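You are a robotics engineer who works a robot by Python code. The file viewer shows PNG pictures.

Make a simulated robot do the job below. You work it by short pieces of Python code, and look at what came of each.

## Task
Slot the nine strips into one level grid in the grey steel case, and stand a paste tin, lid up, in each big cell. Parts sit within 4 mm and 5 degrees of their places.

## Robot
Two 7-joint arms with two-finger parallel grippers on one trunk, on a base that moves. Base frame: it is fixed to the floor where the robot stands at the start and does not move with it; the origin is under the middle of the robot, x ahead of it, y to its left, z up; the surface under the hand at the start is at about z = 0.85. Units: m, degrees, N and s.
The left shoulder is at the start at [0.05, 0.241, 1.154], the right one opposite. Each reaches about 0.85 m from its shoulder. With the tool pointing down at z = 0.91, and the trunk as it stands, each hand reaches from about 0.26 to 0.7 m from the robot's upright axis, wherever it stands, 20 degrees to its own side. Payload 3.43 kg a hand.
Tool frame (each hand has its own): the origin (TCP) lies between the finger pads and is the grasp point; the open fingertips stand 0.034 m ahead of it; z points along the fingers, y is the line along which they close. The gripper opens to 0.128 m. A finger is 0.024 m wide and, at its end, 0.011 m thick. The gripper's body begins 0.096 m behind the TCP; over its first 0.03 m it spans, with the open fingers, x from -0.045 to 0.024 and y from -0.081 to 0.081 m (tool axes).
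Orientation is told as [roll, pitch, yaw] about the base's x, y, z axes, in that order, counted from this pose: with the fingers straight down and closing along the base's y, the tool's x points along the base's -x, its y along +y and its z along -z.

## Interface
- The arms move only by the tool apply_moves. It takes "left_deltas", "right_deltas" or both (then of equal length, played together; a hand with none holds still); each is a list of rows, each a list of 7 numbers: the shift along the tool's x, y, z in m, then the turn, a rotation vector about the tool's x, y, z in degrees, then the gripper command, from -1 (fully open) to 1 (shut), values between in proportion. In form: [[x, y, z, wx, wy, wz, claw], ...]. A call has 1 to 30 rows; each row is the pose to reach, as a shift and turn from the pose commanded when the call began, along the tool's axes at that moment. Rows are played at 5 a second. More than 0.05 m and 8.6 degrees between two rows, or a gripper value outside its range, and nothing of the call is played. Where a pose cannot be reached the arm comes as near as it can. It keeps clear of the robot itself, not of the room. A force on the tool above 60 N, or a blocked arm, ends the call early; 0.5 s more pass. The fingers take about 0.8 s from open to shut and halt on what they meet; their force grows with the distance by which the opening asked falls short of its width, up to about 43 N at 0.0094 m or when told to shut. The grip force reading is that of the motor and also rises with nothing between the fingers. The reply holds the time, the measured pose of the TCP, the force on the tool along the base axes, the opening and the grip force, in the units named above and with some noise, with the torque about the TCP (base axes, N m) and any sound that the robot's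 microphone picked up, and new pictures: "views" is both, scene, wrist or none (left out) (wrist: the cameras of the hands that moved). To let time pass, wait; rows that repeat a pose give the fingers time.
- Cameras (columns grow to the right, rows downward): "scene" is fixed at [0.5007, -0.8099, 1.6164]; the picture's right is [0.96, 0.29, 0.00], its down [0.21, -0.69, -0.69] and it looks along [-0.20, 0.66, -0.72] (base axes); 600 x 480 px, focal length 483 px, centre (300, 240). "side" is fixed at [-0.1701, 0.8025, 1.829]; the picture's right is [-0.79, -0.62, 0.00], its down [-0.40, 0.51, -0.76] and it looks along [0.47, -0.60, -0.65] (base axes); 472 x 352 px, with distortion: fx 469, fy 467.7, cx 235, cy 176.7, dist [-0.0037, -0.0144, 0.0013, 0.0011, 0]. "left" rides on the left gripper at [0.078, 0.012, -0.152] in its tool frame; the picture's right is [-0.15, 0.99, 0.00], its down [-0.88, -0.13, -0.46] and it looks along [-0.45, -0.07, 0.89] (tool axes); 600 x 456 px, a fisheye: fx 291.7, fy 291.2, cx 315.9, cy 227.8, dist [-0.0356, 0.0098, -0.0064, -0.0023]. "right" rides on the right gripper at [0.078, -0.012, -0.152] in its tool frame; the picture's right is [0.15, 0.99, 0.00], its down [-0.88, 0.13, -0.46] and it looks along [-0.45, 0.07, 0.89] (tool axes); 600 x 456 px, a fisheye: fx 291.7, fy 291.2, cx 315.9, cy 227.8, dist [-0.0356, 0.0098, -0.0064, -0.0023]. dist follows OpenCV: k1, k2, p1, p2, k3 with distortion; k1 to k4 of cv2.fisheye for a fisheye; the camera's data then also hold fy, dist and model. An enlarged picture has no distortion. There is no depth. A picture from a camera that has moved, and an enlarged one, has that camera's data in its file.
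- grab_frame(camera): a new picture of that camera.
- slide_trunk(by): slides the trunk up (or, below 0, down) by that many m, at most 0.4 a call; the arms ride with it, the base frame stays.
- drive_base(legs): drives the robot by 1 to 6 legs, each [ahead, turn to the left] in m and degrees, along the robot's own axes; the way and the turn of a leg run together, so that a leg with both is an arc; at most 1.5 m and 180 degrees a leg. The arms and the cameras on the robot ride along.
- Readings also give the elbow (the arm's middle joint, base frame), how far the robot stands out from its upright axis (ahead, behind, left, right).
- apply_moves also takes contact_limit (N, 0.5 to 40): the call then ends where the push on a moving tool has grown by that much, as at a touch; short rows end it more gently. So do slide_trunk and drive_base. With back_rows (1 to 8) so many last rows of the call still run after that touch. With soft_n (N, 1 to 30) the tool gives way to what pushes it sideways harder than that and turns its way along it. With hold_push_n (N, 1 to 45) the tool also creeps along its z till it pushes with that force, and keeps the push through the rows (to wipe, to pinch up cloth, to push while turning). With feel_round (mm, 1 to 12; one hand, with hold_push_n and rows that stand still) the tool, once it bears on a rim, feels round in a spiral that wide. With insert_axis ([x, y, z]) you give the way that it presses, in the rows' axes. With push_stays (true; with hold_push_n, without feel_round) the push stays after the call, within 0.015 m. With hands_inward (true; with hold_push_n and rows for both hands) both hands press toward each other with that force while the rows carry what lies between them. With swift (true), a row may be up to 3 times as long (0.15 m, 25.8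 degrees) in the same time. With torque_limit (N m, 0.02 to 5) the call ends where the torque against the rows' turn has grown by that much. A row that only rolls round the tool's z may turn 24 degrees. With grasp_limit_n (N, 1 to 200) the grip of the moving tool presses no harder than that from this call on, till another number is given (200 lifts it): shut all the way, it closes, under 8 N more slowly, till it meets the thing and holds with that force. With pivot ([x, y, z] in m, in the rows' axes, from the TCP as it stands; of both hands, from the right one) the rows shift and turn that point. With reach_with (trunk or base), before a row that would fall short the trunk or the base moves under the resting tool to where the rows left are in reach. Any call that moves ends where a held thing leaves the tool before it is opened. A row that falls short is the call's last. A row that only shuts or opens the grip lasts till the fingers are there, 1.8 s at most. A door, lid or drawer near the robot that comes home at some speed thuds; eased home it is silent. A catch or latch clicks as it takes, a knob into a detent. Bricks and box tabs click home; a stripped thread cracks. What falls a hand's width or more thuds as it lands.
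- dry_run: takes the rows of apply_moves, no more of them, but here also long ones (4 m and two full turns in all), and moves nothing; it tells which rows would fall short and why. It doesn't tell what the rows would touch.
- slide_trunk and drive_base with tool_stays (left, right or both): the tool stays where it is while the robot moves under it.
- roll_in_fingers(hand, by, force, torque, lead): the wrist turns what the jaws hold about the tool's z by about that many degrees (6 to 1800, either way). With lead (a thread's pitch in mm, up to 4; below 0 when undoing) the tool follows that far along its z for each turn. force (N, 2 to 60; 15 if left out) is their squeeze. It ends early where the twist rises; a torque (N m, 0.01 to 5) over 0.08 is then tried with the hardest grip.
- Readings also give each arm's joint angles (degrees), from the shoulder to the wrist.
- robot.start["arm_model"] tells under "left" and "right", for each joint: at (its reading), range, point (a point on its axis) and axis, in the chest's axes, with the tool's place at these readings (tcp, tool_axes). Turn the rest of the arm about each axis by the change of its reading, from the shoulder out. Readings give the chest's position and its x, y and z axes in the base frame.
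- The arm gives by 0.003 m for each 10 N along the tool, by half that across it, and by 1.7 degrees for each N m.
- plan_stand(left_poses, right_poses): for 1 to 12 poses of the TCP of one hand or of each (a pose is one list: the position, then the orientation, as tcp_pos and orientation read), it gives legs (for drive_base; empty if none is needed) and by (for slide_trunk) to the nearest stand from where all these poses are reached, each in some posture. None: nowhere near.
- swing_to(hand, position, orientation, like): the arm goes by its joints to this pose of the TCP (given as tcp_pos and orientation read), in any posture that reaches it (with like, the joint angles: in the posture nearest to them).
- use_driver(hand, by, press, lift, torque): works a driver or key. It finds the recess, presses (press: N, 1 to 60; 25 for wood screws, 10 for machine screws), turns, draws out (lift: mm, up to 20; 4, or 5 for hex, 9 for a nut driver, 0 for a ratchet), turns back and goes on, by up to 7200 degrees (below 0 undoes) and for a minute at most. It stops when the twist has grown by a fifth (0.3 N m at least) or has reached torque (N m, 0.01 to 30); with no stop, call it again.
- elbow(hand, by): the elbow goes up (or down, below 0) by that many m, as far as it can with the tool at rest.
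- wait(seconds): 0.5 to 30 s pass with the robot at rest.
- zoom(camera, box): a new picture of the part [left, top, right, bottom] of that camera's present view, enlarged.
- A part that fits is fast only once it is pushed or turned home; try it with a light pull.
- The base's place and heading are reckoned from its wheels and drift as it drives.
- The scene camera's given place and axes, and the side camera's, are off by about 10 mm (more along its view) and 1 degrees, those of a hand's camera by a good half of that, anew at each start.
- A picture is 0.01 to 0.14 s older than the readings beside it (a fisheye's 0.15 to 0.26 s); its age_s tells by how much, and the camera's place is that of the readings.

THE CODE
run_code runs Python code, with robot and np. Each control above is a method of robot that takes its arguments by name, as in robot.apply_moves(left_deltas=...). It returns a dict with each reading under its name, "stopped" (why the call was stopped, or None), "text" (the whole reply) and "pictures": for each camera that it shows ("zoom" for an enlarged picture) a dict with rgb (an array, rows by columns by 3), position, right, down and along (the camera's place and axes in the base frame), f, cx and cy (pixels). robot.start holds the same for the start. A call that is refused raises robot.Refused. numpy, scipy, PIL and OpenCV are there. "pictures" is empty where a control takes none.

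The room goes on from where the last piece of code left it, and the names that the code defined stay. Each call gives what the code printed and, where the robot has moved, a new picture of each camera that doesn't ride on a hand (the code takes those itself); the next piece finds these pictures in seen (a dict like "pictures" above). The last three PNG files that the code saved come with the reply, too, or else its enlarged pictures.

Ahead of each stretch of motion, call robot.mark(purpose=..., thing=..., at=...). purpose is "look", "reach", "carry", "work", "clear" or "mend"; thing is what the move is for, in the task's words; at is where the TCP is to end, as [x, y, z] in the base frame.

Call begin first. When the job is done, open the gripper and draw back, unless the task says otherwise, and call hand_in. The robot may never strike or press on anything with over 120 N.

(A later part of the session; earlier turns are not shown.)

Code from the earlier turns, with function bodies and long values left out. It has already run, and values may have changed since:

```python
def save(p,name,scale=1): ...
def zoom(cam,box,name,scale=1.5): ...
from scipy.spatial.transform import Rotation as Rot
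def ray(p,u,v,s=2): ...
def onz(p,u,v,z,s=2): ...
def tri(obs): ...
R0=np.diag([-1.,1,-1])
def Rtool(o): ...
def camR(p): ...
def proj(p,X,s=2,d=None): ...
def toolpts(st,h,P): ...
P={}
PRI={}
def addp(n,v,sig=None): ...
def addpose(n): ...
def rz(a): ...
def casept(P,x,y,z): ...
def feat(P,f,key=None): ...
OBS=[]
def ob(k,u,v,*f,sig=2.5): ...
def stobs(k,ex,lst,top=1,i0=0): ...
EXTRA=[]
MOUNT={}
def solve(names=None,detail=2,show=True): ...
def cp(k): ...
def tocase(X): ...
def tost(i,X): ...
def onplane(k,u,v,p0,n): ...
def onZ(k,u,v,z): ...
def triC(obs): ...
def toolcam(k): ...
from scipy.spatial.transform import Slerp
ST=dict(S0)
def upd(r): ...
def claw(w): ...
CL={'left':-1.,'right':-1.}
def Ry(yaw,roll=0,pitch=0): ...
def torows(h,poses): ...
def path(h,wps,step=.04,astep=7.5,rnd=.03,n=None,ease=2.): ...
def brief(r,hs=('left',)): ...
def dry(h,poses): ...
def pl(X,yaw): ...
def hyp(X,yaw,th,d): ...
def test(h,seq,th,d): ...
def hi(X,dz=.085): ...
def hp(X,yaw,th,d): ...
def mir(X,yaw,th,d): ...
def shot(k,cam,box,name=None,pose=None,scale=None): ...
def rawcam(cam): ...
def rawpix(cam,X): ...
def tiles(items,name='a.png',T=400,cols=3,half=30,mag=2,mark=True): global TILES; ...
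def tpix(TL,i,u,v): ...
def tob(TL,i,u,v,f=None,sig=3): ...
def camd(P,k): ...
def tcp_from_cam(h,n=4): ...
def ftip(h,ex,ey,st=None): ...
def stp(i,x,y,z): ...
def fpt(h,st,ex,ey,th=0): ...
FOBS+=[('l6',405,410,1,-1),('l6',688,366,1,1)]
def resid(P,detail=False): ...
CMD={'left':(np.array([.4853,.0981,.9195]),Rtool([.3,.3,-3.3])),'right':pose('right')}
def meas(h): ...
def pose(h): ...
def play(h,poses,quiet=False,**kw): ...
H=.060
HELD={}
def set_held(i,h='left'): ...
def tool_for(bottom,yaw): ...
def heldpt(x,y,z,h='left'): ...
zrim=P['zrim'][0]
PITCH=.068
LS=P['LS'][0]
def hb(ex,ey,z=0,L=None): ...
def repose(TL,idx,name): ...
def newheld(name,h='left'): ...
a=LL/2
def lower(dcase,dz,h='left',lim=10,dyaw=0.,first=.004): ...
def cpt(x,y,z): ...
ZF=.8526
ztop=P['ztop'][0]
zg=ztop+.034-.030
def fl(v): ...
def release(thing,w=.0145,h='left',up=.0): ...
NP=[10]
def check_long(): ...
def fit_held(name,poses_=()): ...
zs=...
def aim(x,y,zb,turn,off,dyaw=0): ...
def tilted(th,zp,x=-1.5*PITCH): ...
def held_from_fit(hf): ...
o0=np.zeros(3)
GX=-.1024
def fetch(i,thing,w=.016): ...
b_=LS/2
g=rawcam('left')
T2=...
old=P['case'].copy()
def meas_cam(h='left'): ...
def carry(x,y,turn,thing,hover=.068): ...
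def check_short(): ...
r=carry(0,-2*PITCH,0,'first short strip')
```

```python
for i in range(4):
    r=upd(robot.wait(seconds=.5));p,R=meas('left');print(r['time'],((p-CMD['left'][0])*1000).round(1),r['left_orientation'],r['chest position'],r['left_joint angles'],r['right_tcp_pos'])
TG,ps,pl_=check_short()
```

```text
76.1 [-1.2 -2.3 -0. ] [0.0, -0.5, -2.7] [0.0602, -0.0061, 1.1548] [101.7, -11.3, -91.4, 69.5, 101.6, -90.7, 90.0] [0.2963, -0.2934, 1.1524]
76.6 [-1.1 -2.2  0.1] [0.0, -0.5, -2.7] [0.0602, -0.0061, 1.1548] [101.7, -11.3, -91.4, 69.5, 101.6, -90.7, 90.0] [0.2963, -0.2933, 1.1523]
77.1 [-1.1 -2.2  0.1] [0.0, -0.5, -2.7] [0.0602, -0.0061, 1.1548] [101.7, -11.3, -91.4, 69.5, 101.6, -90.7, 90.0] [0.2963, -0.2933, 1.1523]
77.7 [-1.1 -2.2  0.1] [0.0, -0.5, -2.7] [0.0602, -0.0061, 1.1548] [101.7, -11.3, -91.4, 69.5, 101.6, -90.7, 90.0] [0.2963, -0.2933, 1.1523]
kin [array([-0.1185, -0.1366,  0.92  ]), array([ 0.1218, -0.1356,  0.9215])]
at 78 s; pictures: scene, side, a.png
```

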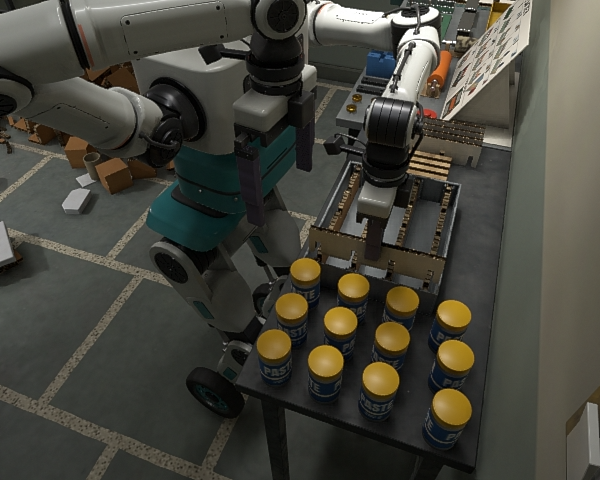

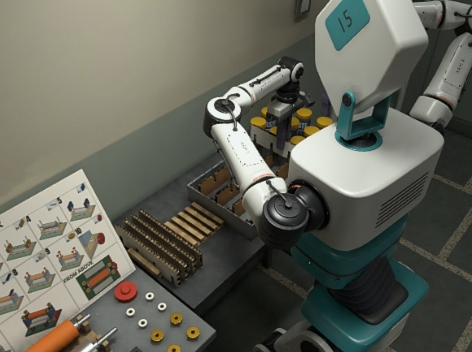

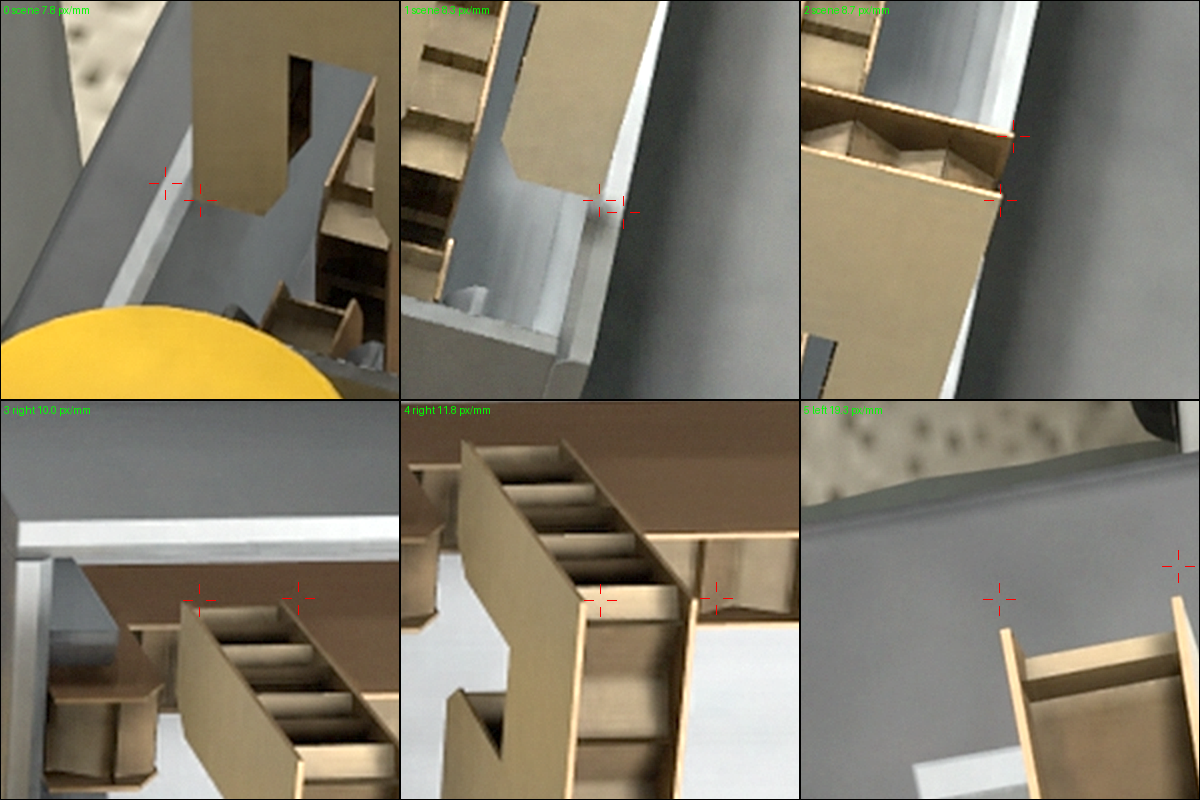

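```python
upd(r)
hf=newheld('h6');hw=P['CW'][0]/2
PRI['pose_'+ps]=(np.zeros(6),np.array([.0015]*3+[np.radians(.2)]*3));PRI['pose_'+pl_]=(np.zeros(6),np.array([.002]*3+[np.radians(.3)]*3))
tob(TG,0,194,200,hf(b_,-.005,0));tob(TG,1,596,197,hf(-b_,-.005,0));tob(TG,2,1003,197,hf(-b_,-.005,H));tob(TG,2,1015,134,hf(-b_,.005,H))
tob(TG,3,180,601,hf(b_,-.005,0));tob(TG,3,285,599,hf(b_,.005,0));tob(TG,4,580,601,hf(b_,-.005,H));tob(TG,4,697,599,hf(b_,.005,H));tob(TG,3,19,519,('case',-1,-1,1))
tob(TG,5,1001,631,hf(b_,-.005,H),sig=5);tob(TG,5,1182,595,hf(b_,.005,H),sig=5);tob(TG,5,913,765,('case',-1,-1,1),sig=5)
TH=tiles([('left',pl_,('case',-1,1,1)),('left',pl_,('case',1,1,1)),('right',ps,('case',-1,1,1))]+[('left',pl_,cpt(x+.005,-.1275,zs),[cpt(x-.005,-.1275,zs)]) for x in (-1.5*PITCH,-.5*PITCH)]+[('right',ps,cpt(-1.5*PITCH-.005,-.144,zs))],half=40)
fit_held('h6',[ps,pl_]);print(P['pose_'+ps],P['pose_'+pl_])
E=[tocase(feat(P,hf(ex*b_,0,0))) for ex in(1,-1)];print(E,np.degrees(P['h6'][3:]))
```

```text
rms 0.3755773717703586
h6 [0.0021 0.0006 0.0018 0.0027 0.0032 0.0013]
[ 0.0003  0.0005 -0.0001 -0.0001 -0.0003 -0.0008] [-0.002  -0.001  -0.0007  0.0015 -0.0011 -0.0006]
[array([-0.1187, -0.1386,  0.922 ]), array([ 0.1216, -0.1365,  0.9229])] [0.1525 0.1839 0.0725]
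at 78 s; pictures: a.png
```

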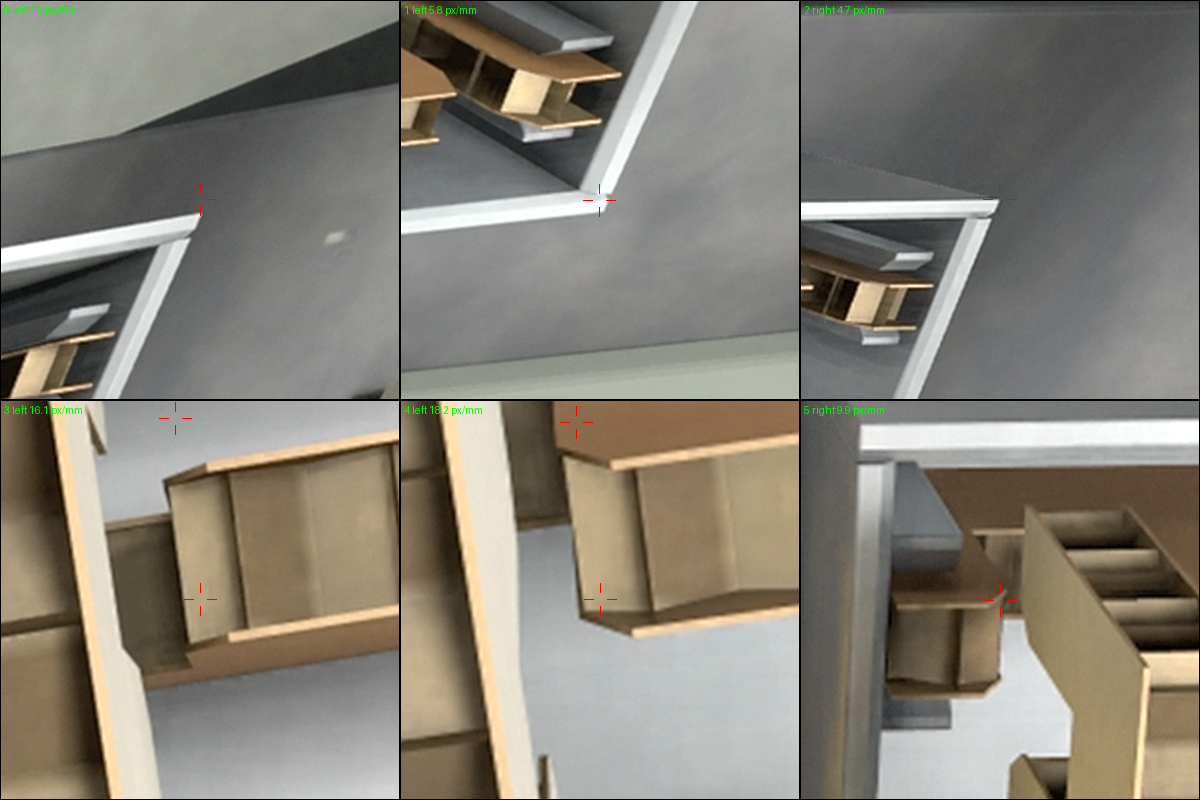

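```python
tob(TH,0,202,212);tob(TH,1,605,211);tob(TH,2,1000,199)
fit_held('h6',[ps,pl_]);print(P['pose_'+ps],P['pose_'+pl_])
E=[tocase(feat(P,hf(ex*b_,0,0))) for ex in(1,-1)];print(E,np.degrees(P['h6'][3:]))
for i,u,v in[(3,229,641),(3,207,463),(4,632,638),(4,610,460),(5,985,603)]: print(tocase(onZ(*tpix(TH,i,u,v),zs)))
held_from_fit(hf)
def ends(): return [tocase(hb(e_,0,0,LS)) for e_ in(1,-1)]
err=meas('left')[0]-CMD['left'][0];print(err)
Y=-2*PITCH
r=play('left',[aim(0,Y,.9175,0,o0)]*2,contact_limit=2.5)
print(ends())
```

```text
rms 0.37194979266427763
h6 [0.0021 0.0006 0.0018 0.0025 0.0032 0.0012]
[ 0.0003  0.0005 -0.     -0.0001 -0.0004 -0.0009] [-0.0019 -0.0009 -0.0008  0.0016 -0.     -0.0019]
[array([-0.1187, -0.1386,  0.922 ]), array([ 0.1216, -0.1365,  0.9229])] [0.1441 0.1811 0.0681]
[-0.0962 -0.1279  0.9126]
[-0.1062 -0.1278  0.9126]
[-0.0283 -0.1278  0.9126]
[-0.0384 -0.1277  0.9126]
[-0.1062 -0.1454  0.9126]
held [-0.0017  0.0007  0.0632] [-0.1359  0.287  -0.067 ]
[-0.0011 -0.0022  0.0001]
left t 78.3 [0.4349, -0.2216, 0.9814] [0.0, -0.5, -2.7] F [1.3, -0.2, 1.3] M [0.01, 0.0, -0.01] w 0.009 g 42.6 J [101.2, -11.4, -91.7, 69.9, 101.2, -90.3, 90.4]
  > left joints allow a turn about the tool's z of: [260.0, -80.0]
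   err mm [ 0.9 -1.5  0.7] deg [ 0.12 -0.22  0.5 ]
[array([-0.119 , -0.1383,  0.9178]), array([ 0.1213, -0.1362,  0.9187])]
at 78 s; pictures: scene, side
```

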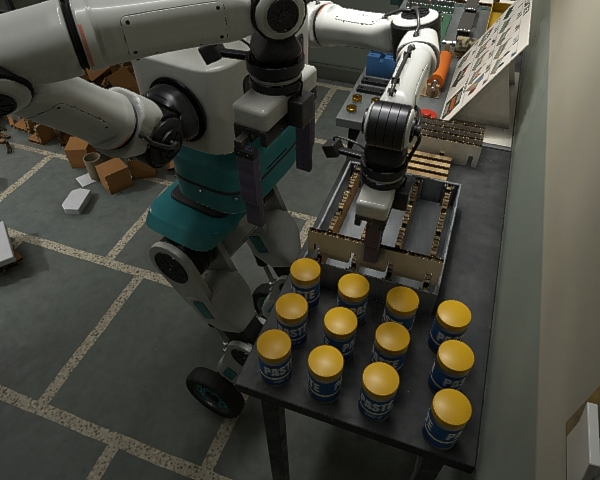

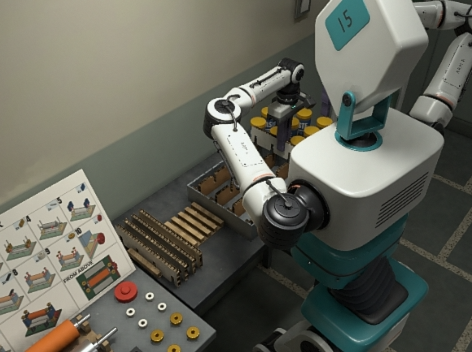

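```python
BIAS=np.zeros(3)   # case x, case y, yaw in degrees
def serr(Y):
    E=ends();c=(E[0]+E[1])/2;return np.array([c[0],c[1]-Y,np.degrees(np.arctan2(E[1][1]-E[0][1],E[1][0]-E[0][0]))]),c[2]
def sink(Y,zs_,lim,gain=1.,**kw):
    global BIAS
    e,_=serr(Y);BIAS=BIAS-gain*e
    r=play('left',[aim(BIAS[0],Y+BIAS[1],z,0,o0,BIAS[2]) for z in zs_],contact_limit=lim,**kw)
    e,z=serr(Y);print('strip err mm',(e[:2]*1000).round(1),'yaw',round(e[2],2),'z',round(z,4),'tilt mm',round(1000*(ends()[1][2]-ends()[0][2]),1),'bias',BIAS);return r
Y=-.1364
r=sink(Y,[.916,.9155],2.5)
```

```text
left t 79.0 [0.4331, -0.2213, 0.9804] [0.0, -0.3, -3.2] F [0.2, 0.3, -0.6] M [0.0, 0.0, 0.01] w 0.009 g 42.9 J [101.0, -11.3, -91.7, 70.5, 101.1, -90.1, 90.3]
  > left joints allow a turn about the tool's z of: [260.0, -80.0]
   err mm [ 0.2 -1.7  1.7] deg [ 0.13 -0.02  0.5 ]
strip err mm [-0.9 -0.7] yaw -0.0 z 0.9172 tilt mm 0.1 bias [-0.0012  0.0009 -0.4988]
at 79 s; pictures: scene, side
```

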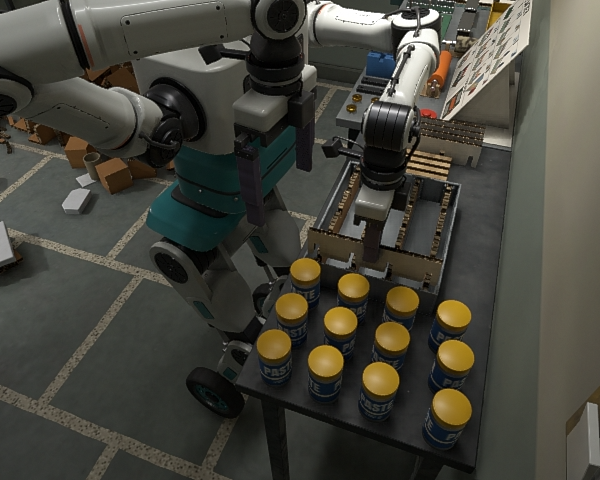

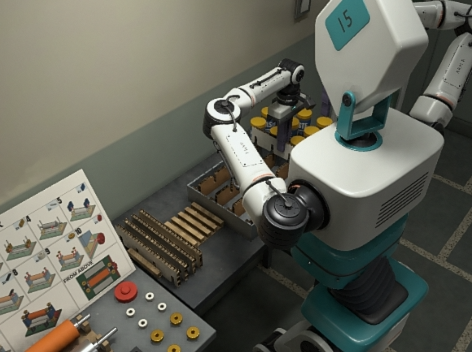

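```python
r=sink(Y,[.912,.908,.904,.900],3,gain=np.array([.8,.5,0]))
def look_top():
    NP[0]+=1;ps='R%d'%NP[0];pl_='L%d'%NP[0]
    return tiles([('scene',None,hb(1,-1,H,LS),[hb(1,1,H,LS)]),('scene',None,hb(-1,-1,H,LS),[hb(-1,1,H,LS)]),('right',ps,hb(1,-1,H,LS),[hb(1,1,H,LS)])],half=50)
TG=look_top()
```

```text
left t 79.9 [0.4331, -0.2192, 0.9788] [0.0, -0.3, -3.2] F [0.2, -0.3, 0.7] M [0.01, 0.03, -0.01] w 0.009 g 43.2 J [100.8, -11.2, -91.7, 70.5, 100.9, -90.1, 90.2]
STOPPED stopped in row 2 (left hand): the force on the tool changed by as much as was asked; the commanded pose now lies on the row's line, as far along as the tool got
  > left joints allow a turn about the tool's z of: [260.0, -80.0]
  > stopped in row 2 (left hand): the force on the tool changed by as much as was asked; the commanded pose now lies on the row's line, as far along as the tool got
   err mm [-0.5  0.1 15.6] deg [ 0.13 -0.02  0.5 ]
strip err mm [-1.   1.4] yaw -0.0 z 0.9156 tilt mm 0.1 bias [-0.0005  0.0012 -0.4988]
at 80 s; pictures: scene, side, a.png
```

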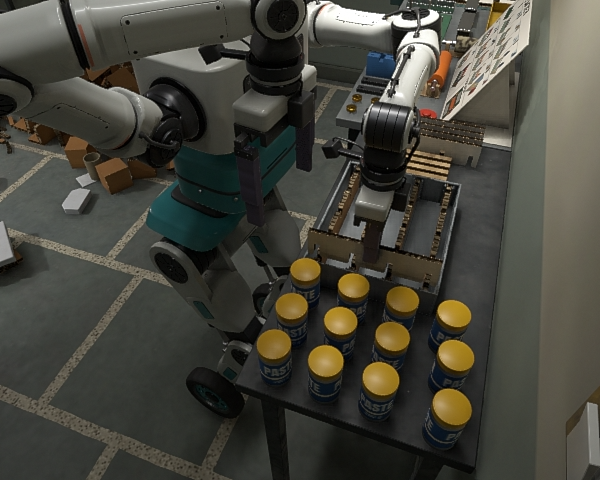

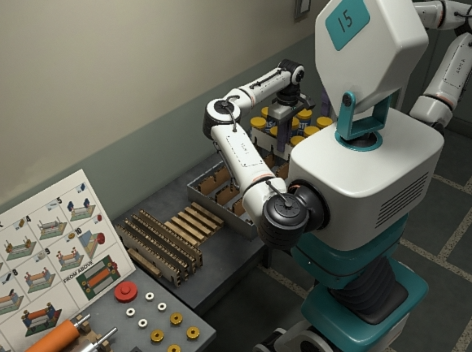

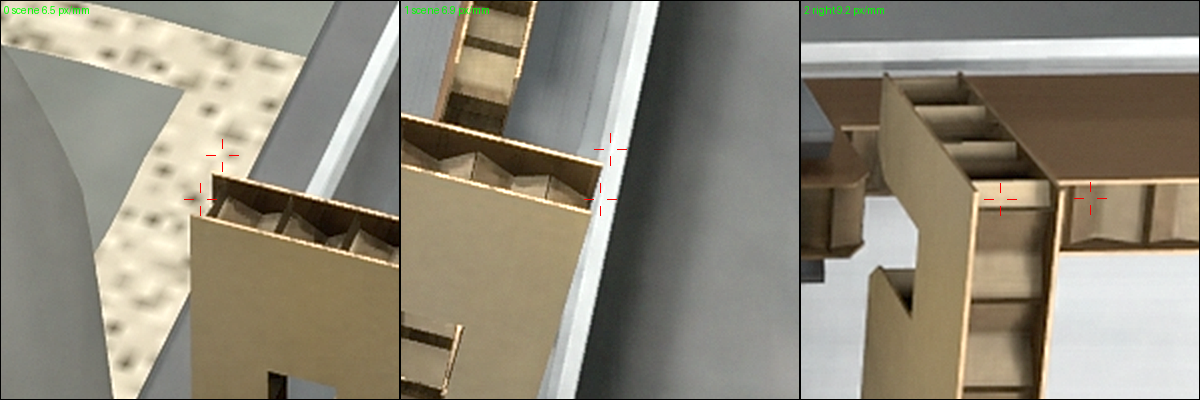

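```python
def check_short():
    NP[0]+=1;ps='R%d'%NP[0];pl_='L%d'%NP[0];y=tocase(hb(0,0))[1];hw=P['CW'][0]/2
    addp('pose_'+ps,np.zeros(6),[.0015]*3+[np.radians(.1)]*3);addp('pose_'+pl_,np.zeros(6),[.002]*3+[np.radians(.3)]*3)
    print('kin',ends(),'cam tcp - reading',((tcp_from_cam('left',1)[0][0]-meas('left')[0])*1000).round(1))
    return tiles([('scene',None,hb(1,-1,0,LS),[cpt(-hw,y,zrim)]),('scene',None,hb(-1,-1,0,LS),[cpt(hw,y,zrim)]),('scene',None,hb(-1,-1,H,LS),[hb(-1,1,H,LS)]),
      ('right',ps,hb(1,-1,0,LS),[hb(1,1,0,LS)]),('right',ps,hb(1,-1,H,LS),[hb(1,1,H,LS)]),('right',ps,('case',-1,-1,1))],half=40),ps,pl_
r=upd(robot.wait(seconds=.5));brief(r)
TG,ps,pl_=check_short()
```

```text
left t 80.4 [0.4331, -0.2193, 0.9789] [0.0, -0.3, -3.2] F [0.0, 0.0, -0.9] M [0.0, 0.01, 0.02] w 0.009 g 42.9 J [100.8, -11.2, -91.7, 70.4, 100.9, -90.1, 90.2]
kin [array([-0.1211, -0.1351,  0.9157]), array([ 0.1192, -0.1351,  0.9157])] cam tcp - reading [ 2.5 -1.4  0.4]
at 80 s; pictures: scene, side, a.png
```

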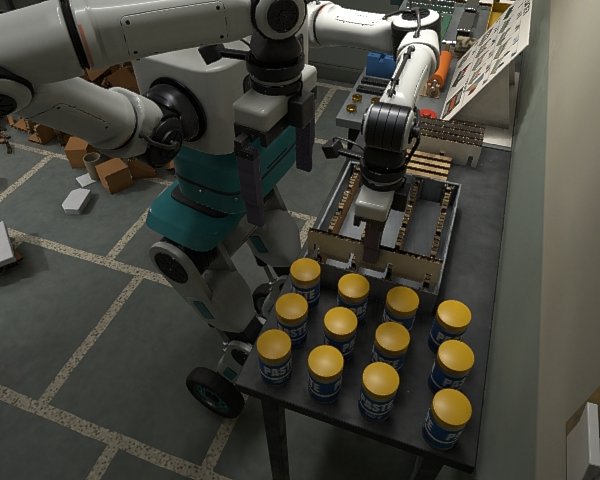

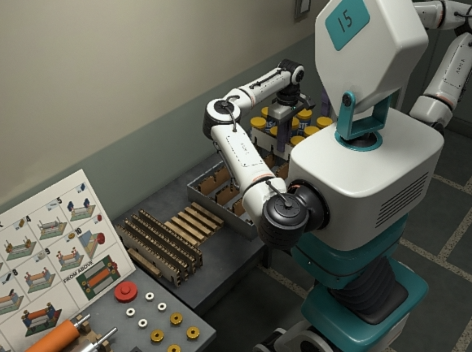

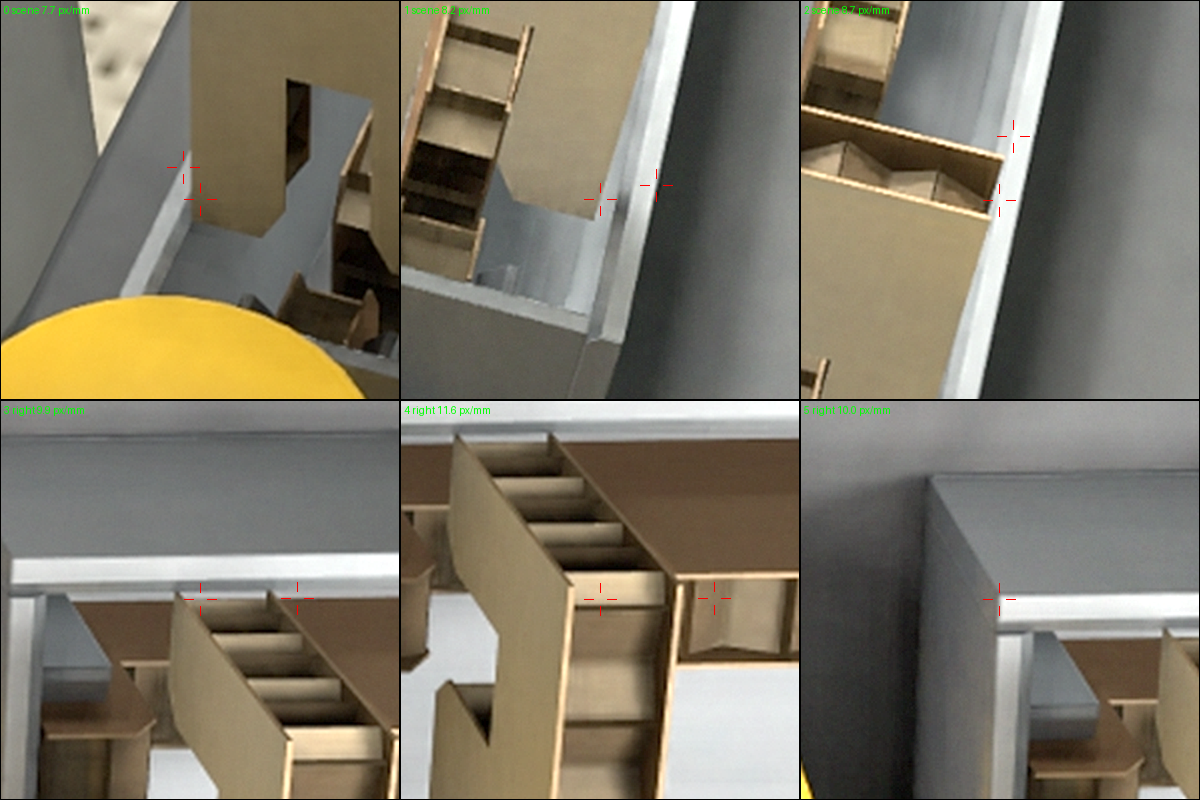

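```python
def play(h,poses,quiet=False,**kw):
    start=CMD[h]
    r=robot.apply_moves(**{h+'_deltas':torows(h,poses)},views=kw.pop('views','none'),**kw);upd(r);CL[h]=poses[-1][2]
    if r.get('stopped'):
        p,_=meas(h);L=[start]+[(q[0],q[1]) for q in poses];best=None
        for A,B in zip(L[:-1],L[1:]):
            d=B[0]-A[0];u=float(np.clip((p-A[0])@d/max(d@d,1e-12),0,1));q=A[0]+u*d
            if best is None or np.linalg.norm(q-p)<best[0]: best=(np.linalg.norm(q-p),q,Slerp([0,1],Rot.from_matrix([A[1],B[1]]))(u).as_matrix())
        CMD[h]=(best[1],best[2])
    else: CMD[h]=(np.array(poses[-1][0]),poses[-1][1])
    if not quiet or r.get('stopped'):
        brief(r,(h,));p,R=meas(h)
        print('   err mm',((p-poses[-1][0])*1000).round(1),'deg',Rot.from_matrix(R@poses[-1][1].T).as_rotvec(degrees=True).round(2))
    return r
q=aim(BIAS[0],Y+BIAS[1],.9157,0,o0,BIAS[2]);CMD['left']=(q[0],q[1])
hf=newheld('h7')
tob(TG,0,191,220,hf(b_,-.005,0));tob(TG,1,594,221,hf(-b_,-.005,0));tob(TG,2,991,218,hf(-b_,-.005,H));tob(TG,2,1004,156,hf(-b_,.005,H))
tob(TG,3,174,591,hf(b_,-.005,0));tob(TG,3,273,590,hf(b_,.005,0));tob(TG,4,567,586,hf(b_,-.005,H));tob(TG,4,683,584,hf(b_,.005,H));tob(TG,5,1000,595)
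fit_held('h7',[ps]);print(P['pose_'+ps])
def report(hf,Y):
    E=[tocase(feat(P,hf(ex*b_,0,0))) for ex in(1,-1)];T_=[tocase(feat(P,hf(ex*b_,0,H))) for ex in(1,-1)];c=(E[0]+E[1])/2
    yaw=np.degrees(np.arctan2(E[1][1]-E[0][1],E[1][0]-E[0][0]));pit=-np.degrees(np.arctan2(E[1][2]-E[0][2],E[1][0]-E[0][0]));rol=-np.degrees(((T_[0]+T_[1])/2-c)[1]/H)
    print('bottom',E,'dx %.1f dy %.1f z %.4f roll %.2f pitch %.2f yaw %.2f'%(c[0]*1e3,(c[1]-Y)*1e3,c[2],rol,pit,yaw));return c,np.array([rol,pit,yaw])
c,ang=report(hf,Y)
```

```text
rms 0.36647163713541203
h7 [-0.0004 -0.0026 -0.0009  0.0014 -0.004  -0.0014]
[ 0.0001  0.0004  0.0003  0.0001  0.0002 -0.0004]
bottom [array([-0.1214, -0.1375,  0.9143]), array([ 0.1189, -0.1378,  0.9153])] dx -1.2 dy -1.3 z 0.9148 roll 0.23 pitch -0.24 yaw -0.08
at 80 s; pictures: none, as the robot has not moved
```

```python
def enter(dx,dy,dzs,lim,drot=(0,0,0),**kw):
    p,R=pose('left');Cz=rz(P['case'][2]);d=Cz@np.array([dx,dy,0]);Rr=Rot.from_rotvec(Cz@np.radians(drot)).as_matrix()
    b=p+R@HELD['t'];p2=b+Rr@(p-b)
    return play('left',[(p2+d+[0,0,-z],Rr@R,CL['left']) for z in dzs],contact_limit=lim,**kw)
r=enter(.0013,.0012,[0,.002,.006,.011,.016],3.5)
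TG=look_top()
```

```text
left t 81.8 [0.436, -0.2196, 0.9612] [0.1, -0.3, -3.2] F [-0.1, -0.4, 0.0] M [-0.05, -0.05, -0.01] w 0.009 g 43.1 J [99.2, -10.9, -92.8, 71.0, 99.6, -88.8, 90.3]
  > left joints allow a turn about the tool's z of: [260.0, -80.0]
   err mm [ 1.  -1.4 -1.7] deg [ 0.23 -0.03  0.5 ]
at 82 s; pictures: scene, side, a.png
```

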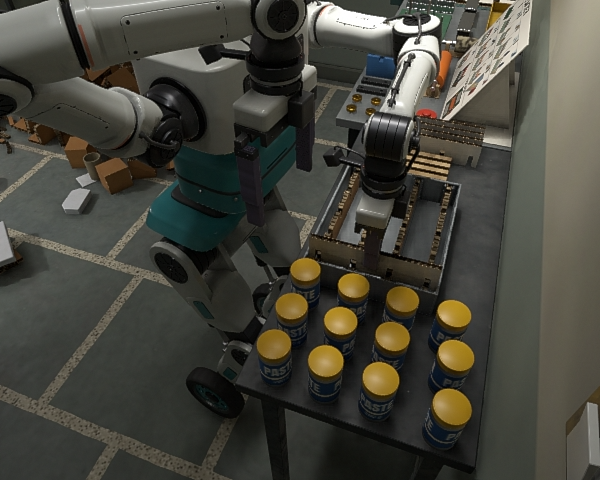

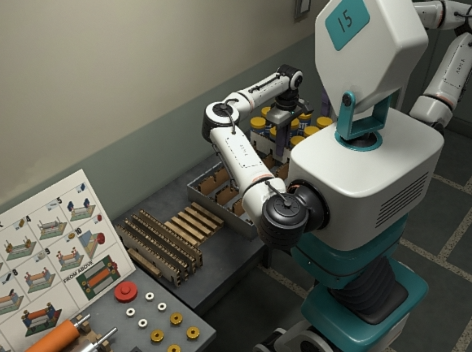

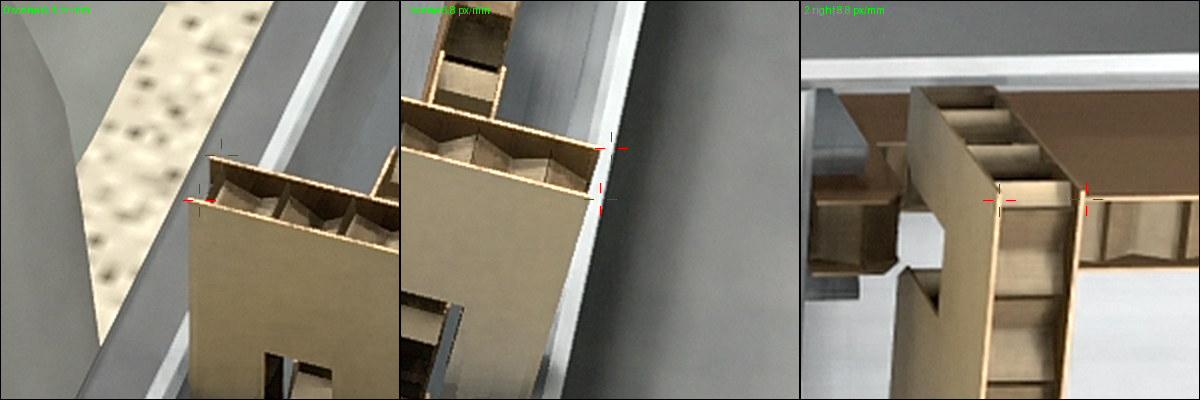

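```python
def zcmd(): p,R=pose('left');return (p+R@HELD['t'])[2]
print(zcmd())
r=enter(0,0,[.008,.014,.019,.024,.034,zcmd()-ZF+.002],8)
print(zcmd(),tocase(hb(0,0)))
TG=look_top()
```

```text
0.8996999999999999
left t 84.6 [0.4342, -0.2204, 0.9163] [0.2, -0.1, -3.4] F [-0.4, 1.1, 1.1] M [-0.03, -0.07, 0.0] w 0.009 g 43.4 J [94.3, -10.9, -95.7, 71.5, 96.0, -85.3, 90.7]
STOPPED stopped in row 6 (left hand): the force on the tool changed by as much as was asked; the commanded pose now lies on the row's line, as far along as the tool got
  > left joints allow a turn about the tool's z of: [260.0, -80.0]
  > stopped in row 6 (left hand): the force on the tool changed by as much as was asked; the commanded pose now lies on the row's line, as far along as the tool got
   err mm [-0.8 -2.2  2.5] deg [0.35 0.17 0.3 ]
0.8531135420321039 [-0.     -0.1359  0.8531]
at 85 s; pictures: scene, side, a.png
```

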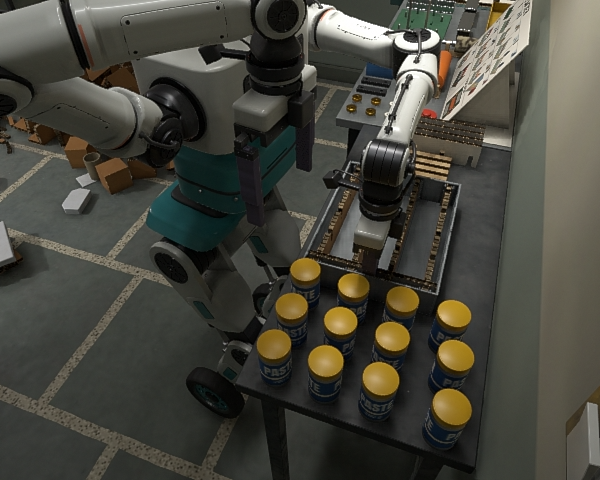

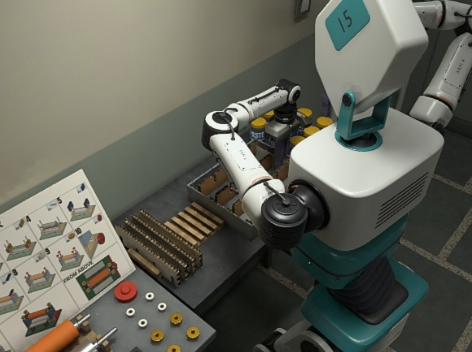

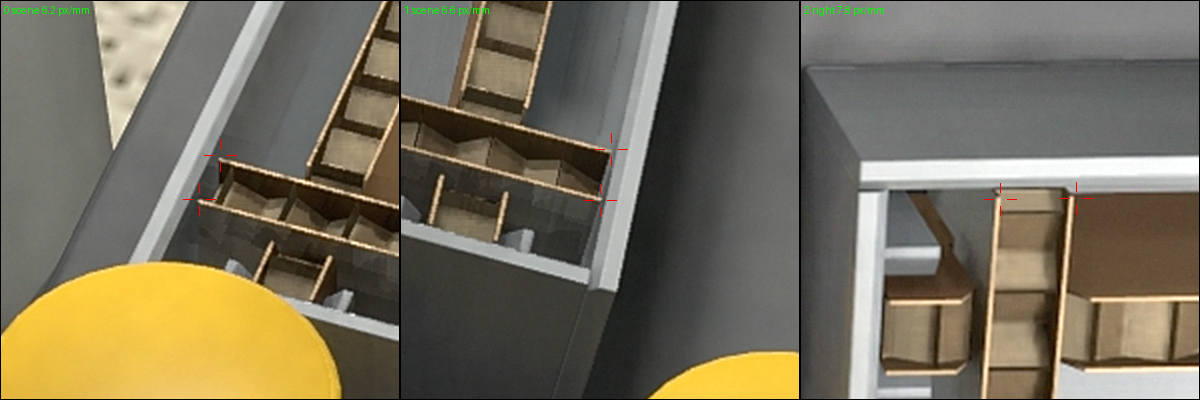

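```python
def release(thing,w=.0145,h='left'):
    pc,Rc=pose(h);q=pc.copy();q[2]=max(q[2],ZF+HELD['t'][2])
    robot.mark(purpose='clear',thing=thing,at=fl(q+[0,0,.05]))
    return play(h,[(q,Rc,claw(w))]*2,quiet=True)
def short_cycle(i,Y,thing,off=(-.001,.0008),dyaw=-.2):
    r=fetch(i,thing)
    if r['stopped'] or r['left_gripper_width']<.007: print('grasp problem');return None
    HELD.update(t=np.array([0,0,zg-P['zbot'][0]]),R=np.eye(3))
    r=carry(off[0],Y+off[1],dyaw,thing,hover=.067)
    if r is None: return None
    ST['left_tcp_pos']=list(CMD['left'][0]-rz(P['case'][2])@np.array([off[0],off[1],0]));ST['left_orientation']=[0,0,np.degrees(P['case'][2])]
    return check_short()
r=release('first short strip',w=.014)
Y=-.0684
TG,ps,pl_=short_cycle(5,Y,'second short strip')
```

```text
left t 92.0 [0.491, 0.2291, 0.9186] [0.2, -0.1, -3.1] F [-0.1, 0.3, 0.8] M [0.01, 0.01, 0.0] w 0.009 g 43.2 J [96.3, 73.0, -96.6, 121.5, 91.1, -88.6, 57.4]
  > left joints allow a turn about the tool's z of: [230.0, -110.0]
   err mm [-2.8 -2.  -0.1] deg [ 0.19 -0.11  0.12]
held [-0.0025  0.      0.064 ] [0.     0.0998 0.    ]
left t 95.5 [0.4393, -0.1532, 0.9852] [0.1, -0.1, -3.1] F [-0.5, 0.2, 0.7] M [-0.01, -0.04, 0.03] w 0.009 g 43.0 J [101.2, 1.9, -90.7, 86.7, 101.1, -90.5, 93.8]
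  > left joints allow a turn about the tool's z of: [260.0, -80.0]
   err mm [ 0.5 -1.8  1.5] deg [ 0.09 -0.11  0.23]
kin [array([-0.1202, -0.0684,  0.9196]), array([ 0.1202, -0.0684,  0.9196])] cam tcp - reading [-0.4 -2.1  1.7]
at 96 s; pictures: scene, side, a.png
```

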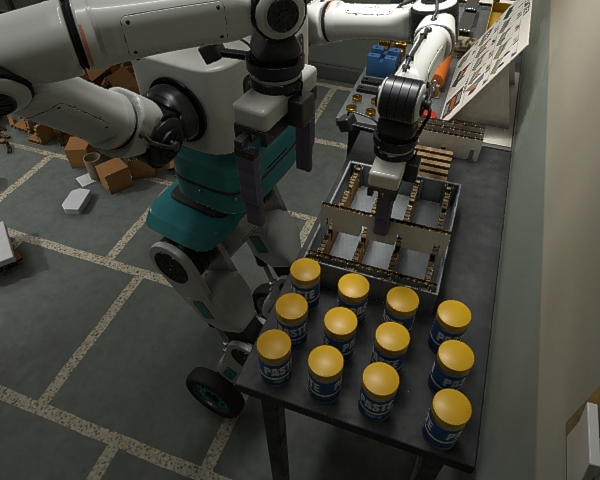

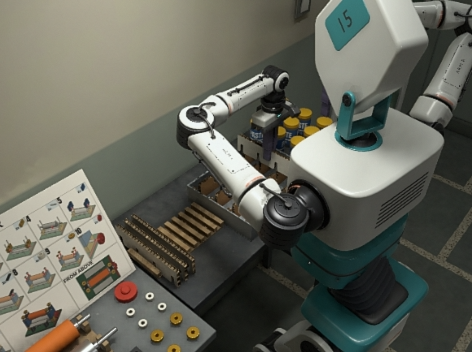

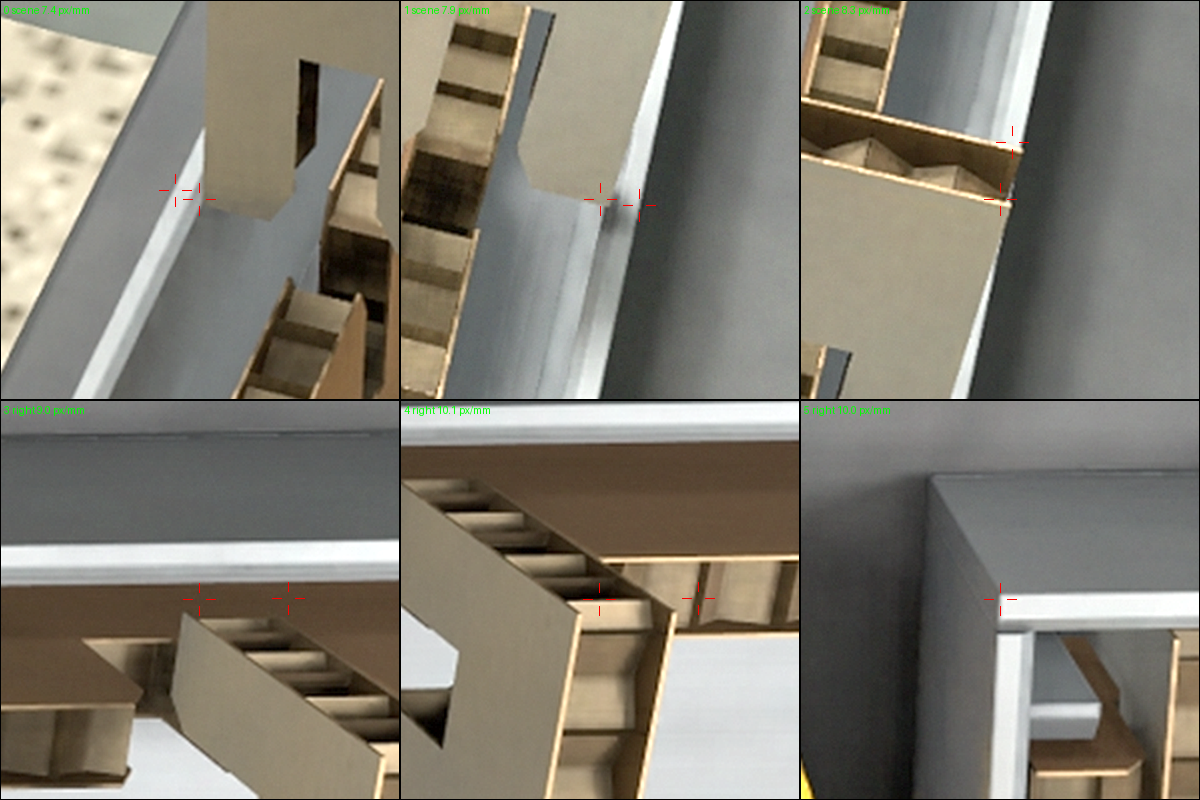

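```python
NH=[10]
def fit_short(pts):
    NH[0]+=1;nm='h%d'%NH[0];hf=newheld(nm);OBS.clear()
    F=[(0,hf(b_,-.005,0)),(1,hf(-b_,-.005,0)),(2,hf(-b_,-.005,H)),(2,hf(-b_,.005,H)),(3,hf(b_,-.005,0)),(3,hf(b_,.005,0)),(4,hf(b_,-.005,H)),(4,hf(b_,.005,H)),(5,('case',-1,-1,1))]
    for (i,f),uv in zip(F,pts):
        if uv: tob(TG,i,*uv,f)
    fit_held(nm,[ps]);return report(hf,Y)
def insert_short(c,ang,gain=1.):
    dr=(0,0,-ang[2]) if abs(ang[2])>.15 else (0,0,0)
    r=enter(-c[0]*gain,(Y-c[1])*gain,[.001,.003,.007,.012],3.5,drot=dr)
    if r['stopped']: return r
    r=enter(0,0,[.011,.021,.027,.033,.044,zcmd()-ZF+.002],8)
    print('z',zcmd());return r
c,ang=fit_short([(205,206),(610,208),(1011,205),(1023,153),(184,614),(276,613),(577,614),(678,612),(1001,594)])
r=insert_short(c,ang)
TG=look_top()
```

```text
rms 0.3688633793261679
h11 [ 0.0013 -0.0019  0.0011  0.0063 -0.0008  0.0002]
bottom [array([-0.1188, -0.0703,  0.9206]), array([ 0.1215, -0.0702,  0.9207])] dx 1.4 dy -1.8 z 0.9207 roll 0.36 pitch -0.03 yaw 0.01
left t 96.7 [0.4377, -0.1506, 0.9728] [0.2, -0.1, -3.1] F [0.1, 0.3, 0.1] M [-0.02, -0.03, -0.01] w 0.009 g 42.9 J [101.0, 2.3, -92.4, 87.9, 101.0, -88.7, 94.1]
  > left joints allow a turn about the tool's z of: [260.0, -80.0]
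   err mm [ 0.2 -1.1  1.1] deg [ 0.19 -0.11  0.23]
left t 99.3 [0.4382, -0.15, 0.9172] [0.1, -0.2, -3.2] F [0.7, 0.1, 4.7] M [0.03, 0.1, -0.07] w 0.009 g 42.9 J [95.5, 2.4, -96.3, 88.9, 95.6, -84.2, 94.8]
  > left joints allow a turn about the tool's z of: [260.0, -80.0]
   err mm [ 0.7 -0.5  2.5] deg [ 0.09 -0.21  0.13]
z 0.8506
at 99 s; pictures: scene, side, a.png
```

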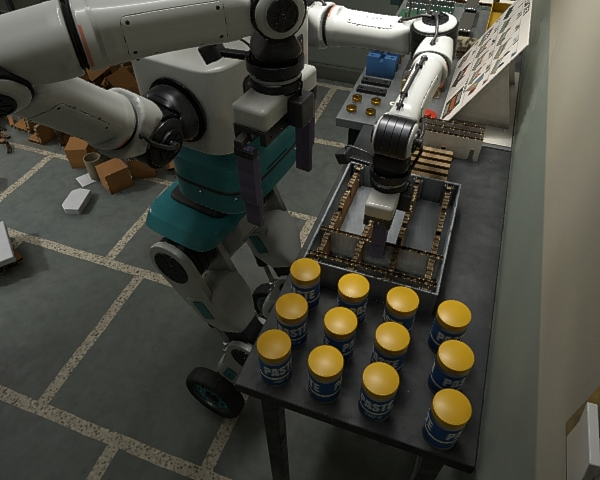

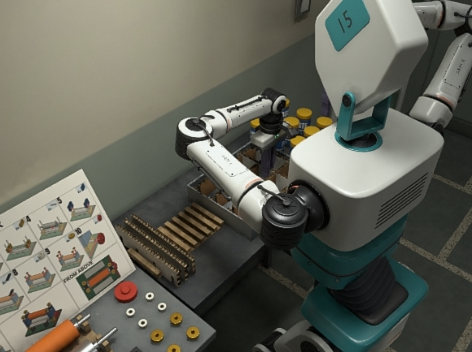

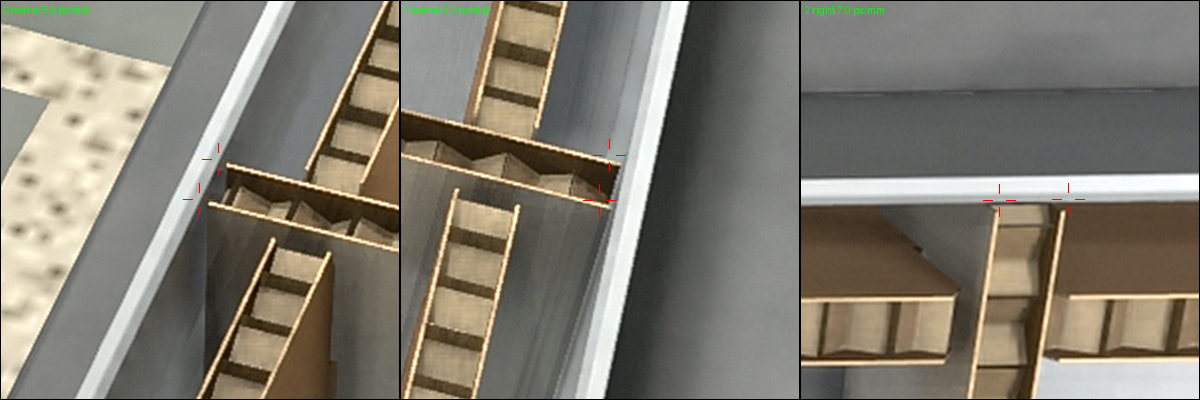

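```python
r=release('second short strip',w=.016)
Y=-.0004
TG,ps,pl_=short_cycle(6,Y,'third short strip',off=(-.002,.0018),dyaw=-.2)
```

```text
left t 106.1 [0.493, 0.2566, 0.9192] [0.2, -0.1, -3.2] F [0.8, 0.8, 0.5] M [0.06, 0.03, -0.02] w 0.009 g 42.3 J [94.8, 77.1, -95.2, 120.7, 90.5, -89.1, 52.4]
  > left joints allow a turn about the tool's z of: [220.0, -120.0]
   err mm [-2.2 -1.   0.5] deg [ 0.19 -0.11  0.01]
held [-0.002   0.      0.0646] [0.  0.1 0. ]
left t 109.4 [0.4413, -0.0841, 0.9836] [0.1, -0.1, -3.1] F [-0.7, -0.3, 0.7] M [-0.01, 0.0, 0.01] w 0.009 g 42.8 J [102.7, 14.8, -92.3, 100.9, 102.1, -88.8, 94.7]
  > left joints allow a turn about the tool's z of: [260.0, -80.0]
   err mm [-0.3 -1.7 -0.1] deg [ 0.09 -0.11  0.23]
kin [array([-0.1202, -0.0004,  0.9196]), array([ 0.1202, -0.0004,  0.9196])] cam tcp - reading [-1.6  1.   0.6]
at 109 s; pictures: scene, side, a.png
```

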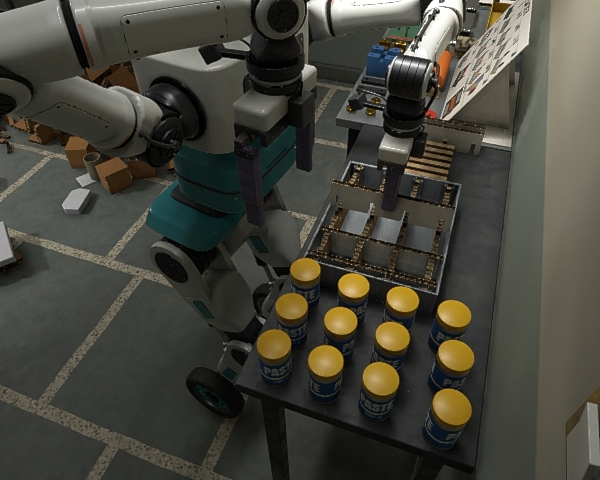

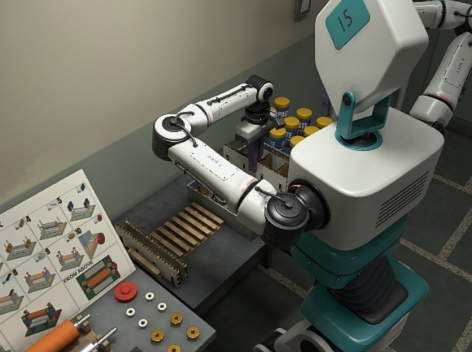

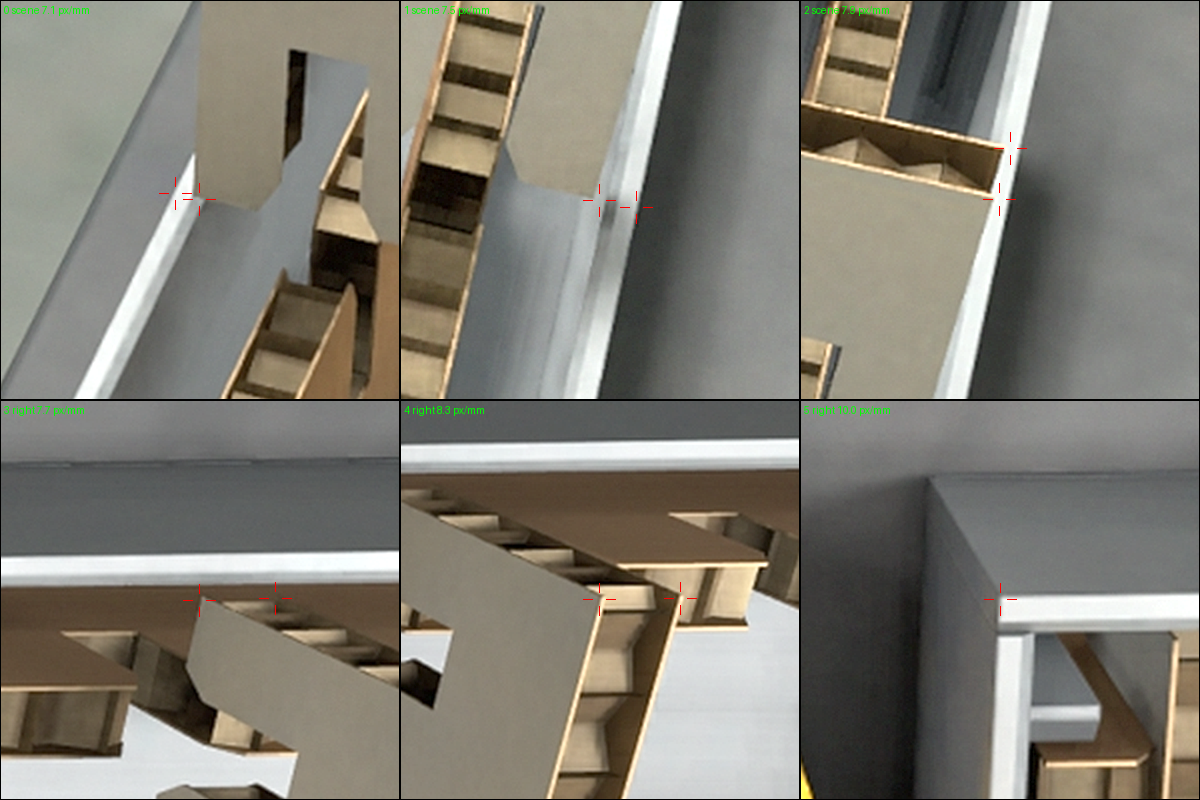

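```python
c,ang=fit_short([(194,196),(593,198),(993,197),(1004,149),(202,596),(280,595),(601,597),(683,595),(1001,595)])
r=insert_short(c,ang)
TG=look_top()
```

```text
rms 0.34211859051942795
h12 [-0.0008 -0.0003  0.0006  0.0032  0.0018 -0.    ]
bottom [array([-0.121 , -0.0008,  0.9205]), array([ 0.1193, -0.0008,  0.92  ])] dx -0.8 dy -0.4 z 0.9202 roll 0.18 pitch 0.11 yaw -0.00
left t 110.6 [0.4418, -0.0827, 0.9733] [0.1, -0.3, -3.2] F [-0.4, -0.1, -0.1] M [-0.02, -0.03, 0.01] w 0.009 g 42.9 J [101.6, 14.9, -93.1, 101.2, 100.8, -87.8, 94.7]
  > left joints allow a turn about the tool's z of: [260.0, -80.0]
   err mm [-0.6 -0.6  1.6] deg [ 0.08 -0.31  0.13]
left t 113.2 [0.442, -0.0829, 0.9179] [0.1, -0.2, -3.2] F [0.1, 0.1, 3.1] M [0.07, 0.23, -0.12] w 0.009 g 43.3 J [96.8, 14.6, -98.1, 102.0, 95.1, -82.5, 95.5]
  > left joints allow a turn about the tool's z of: [260.0, -80.0]
   err mm [-0.4 -0.8  3.2] deg [ 0.09 -0.21  0.13]
z 0.8506
at 113 s; pictures: scene, side, a.png
```

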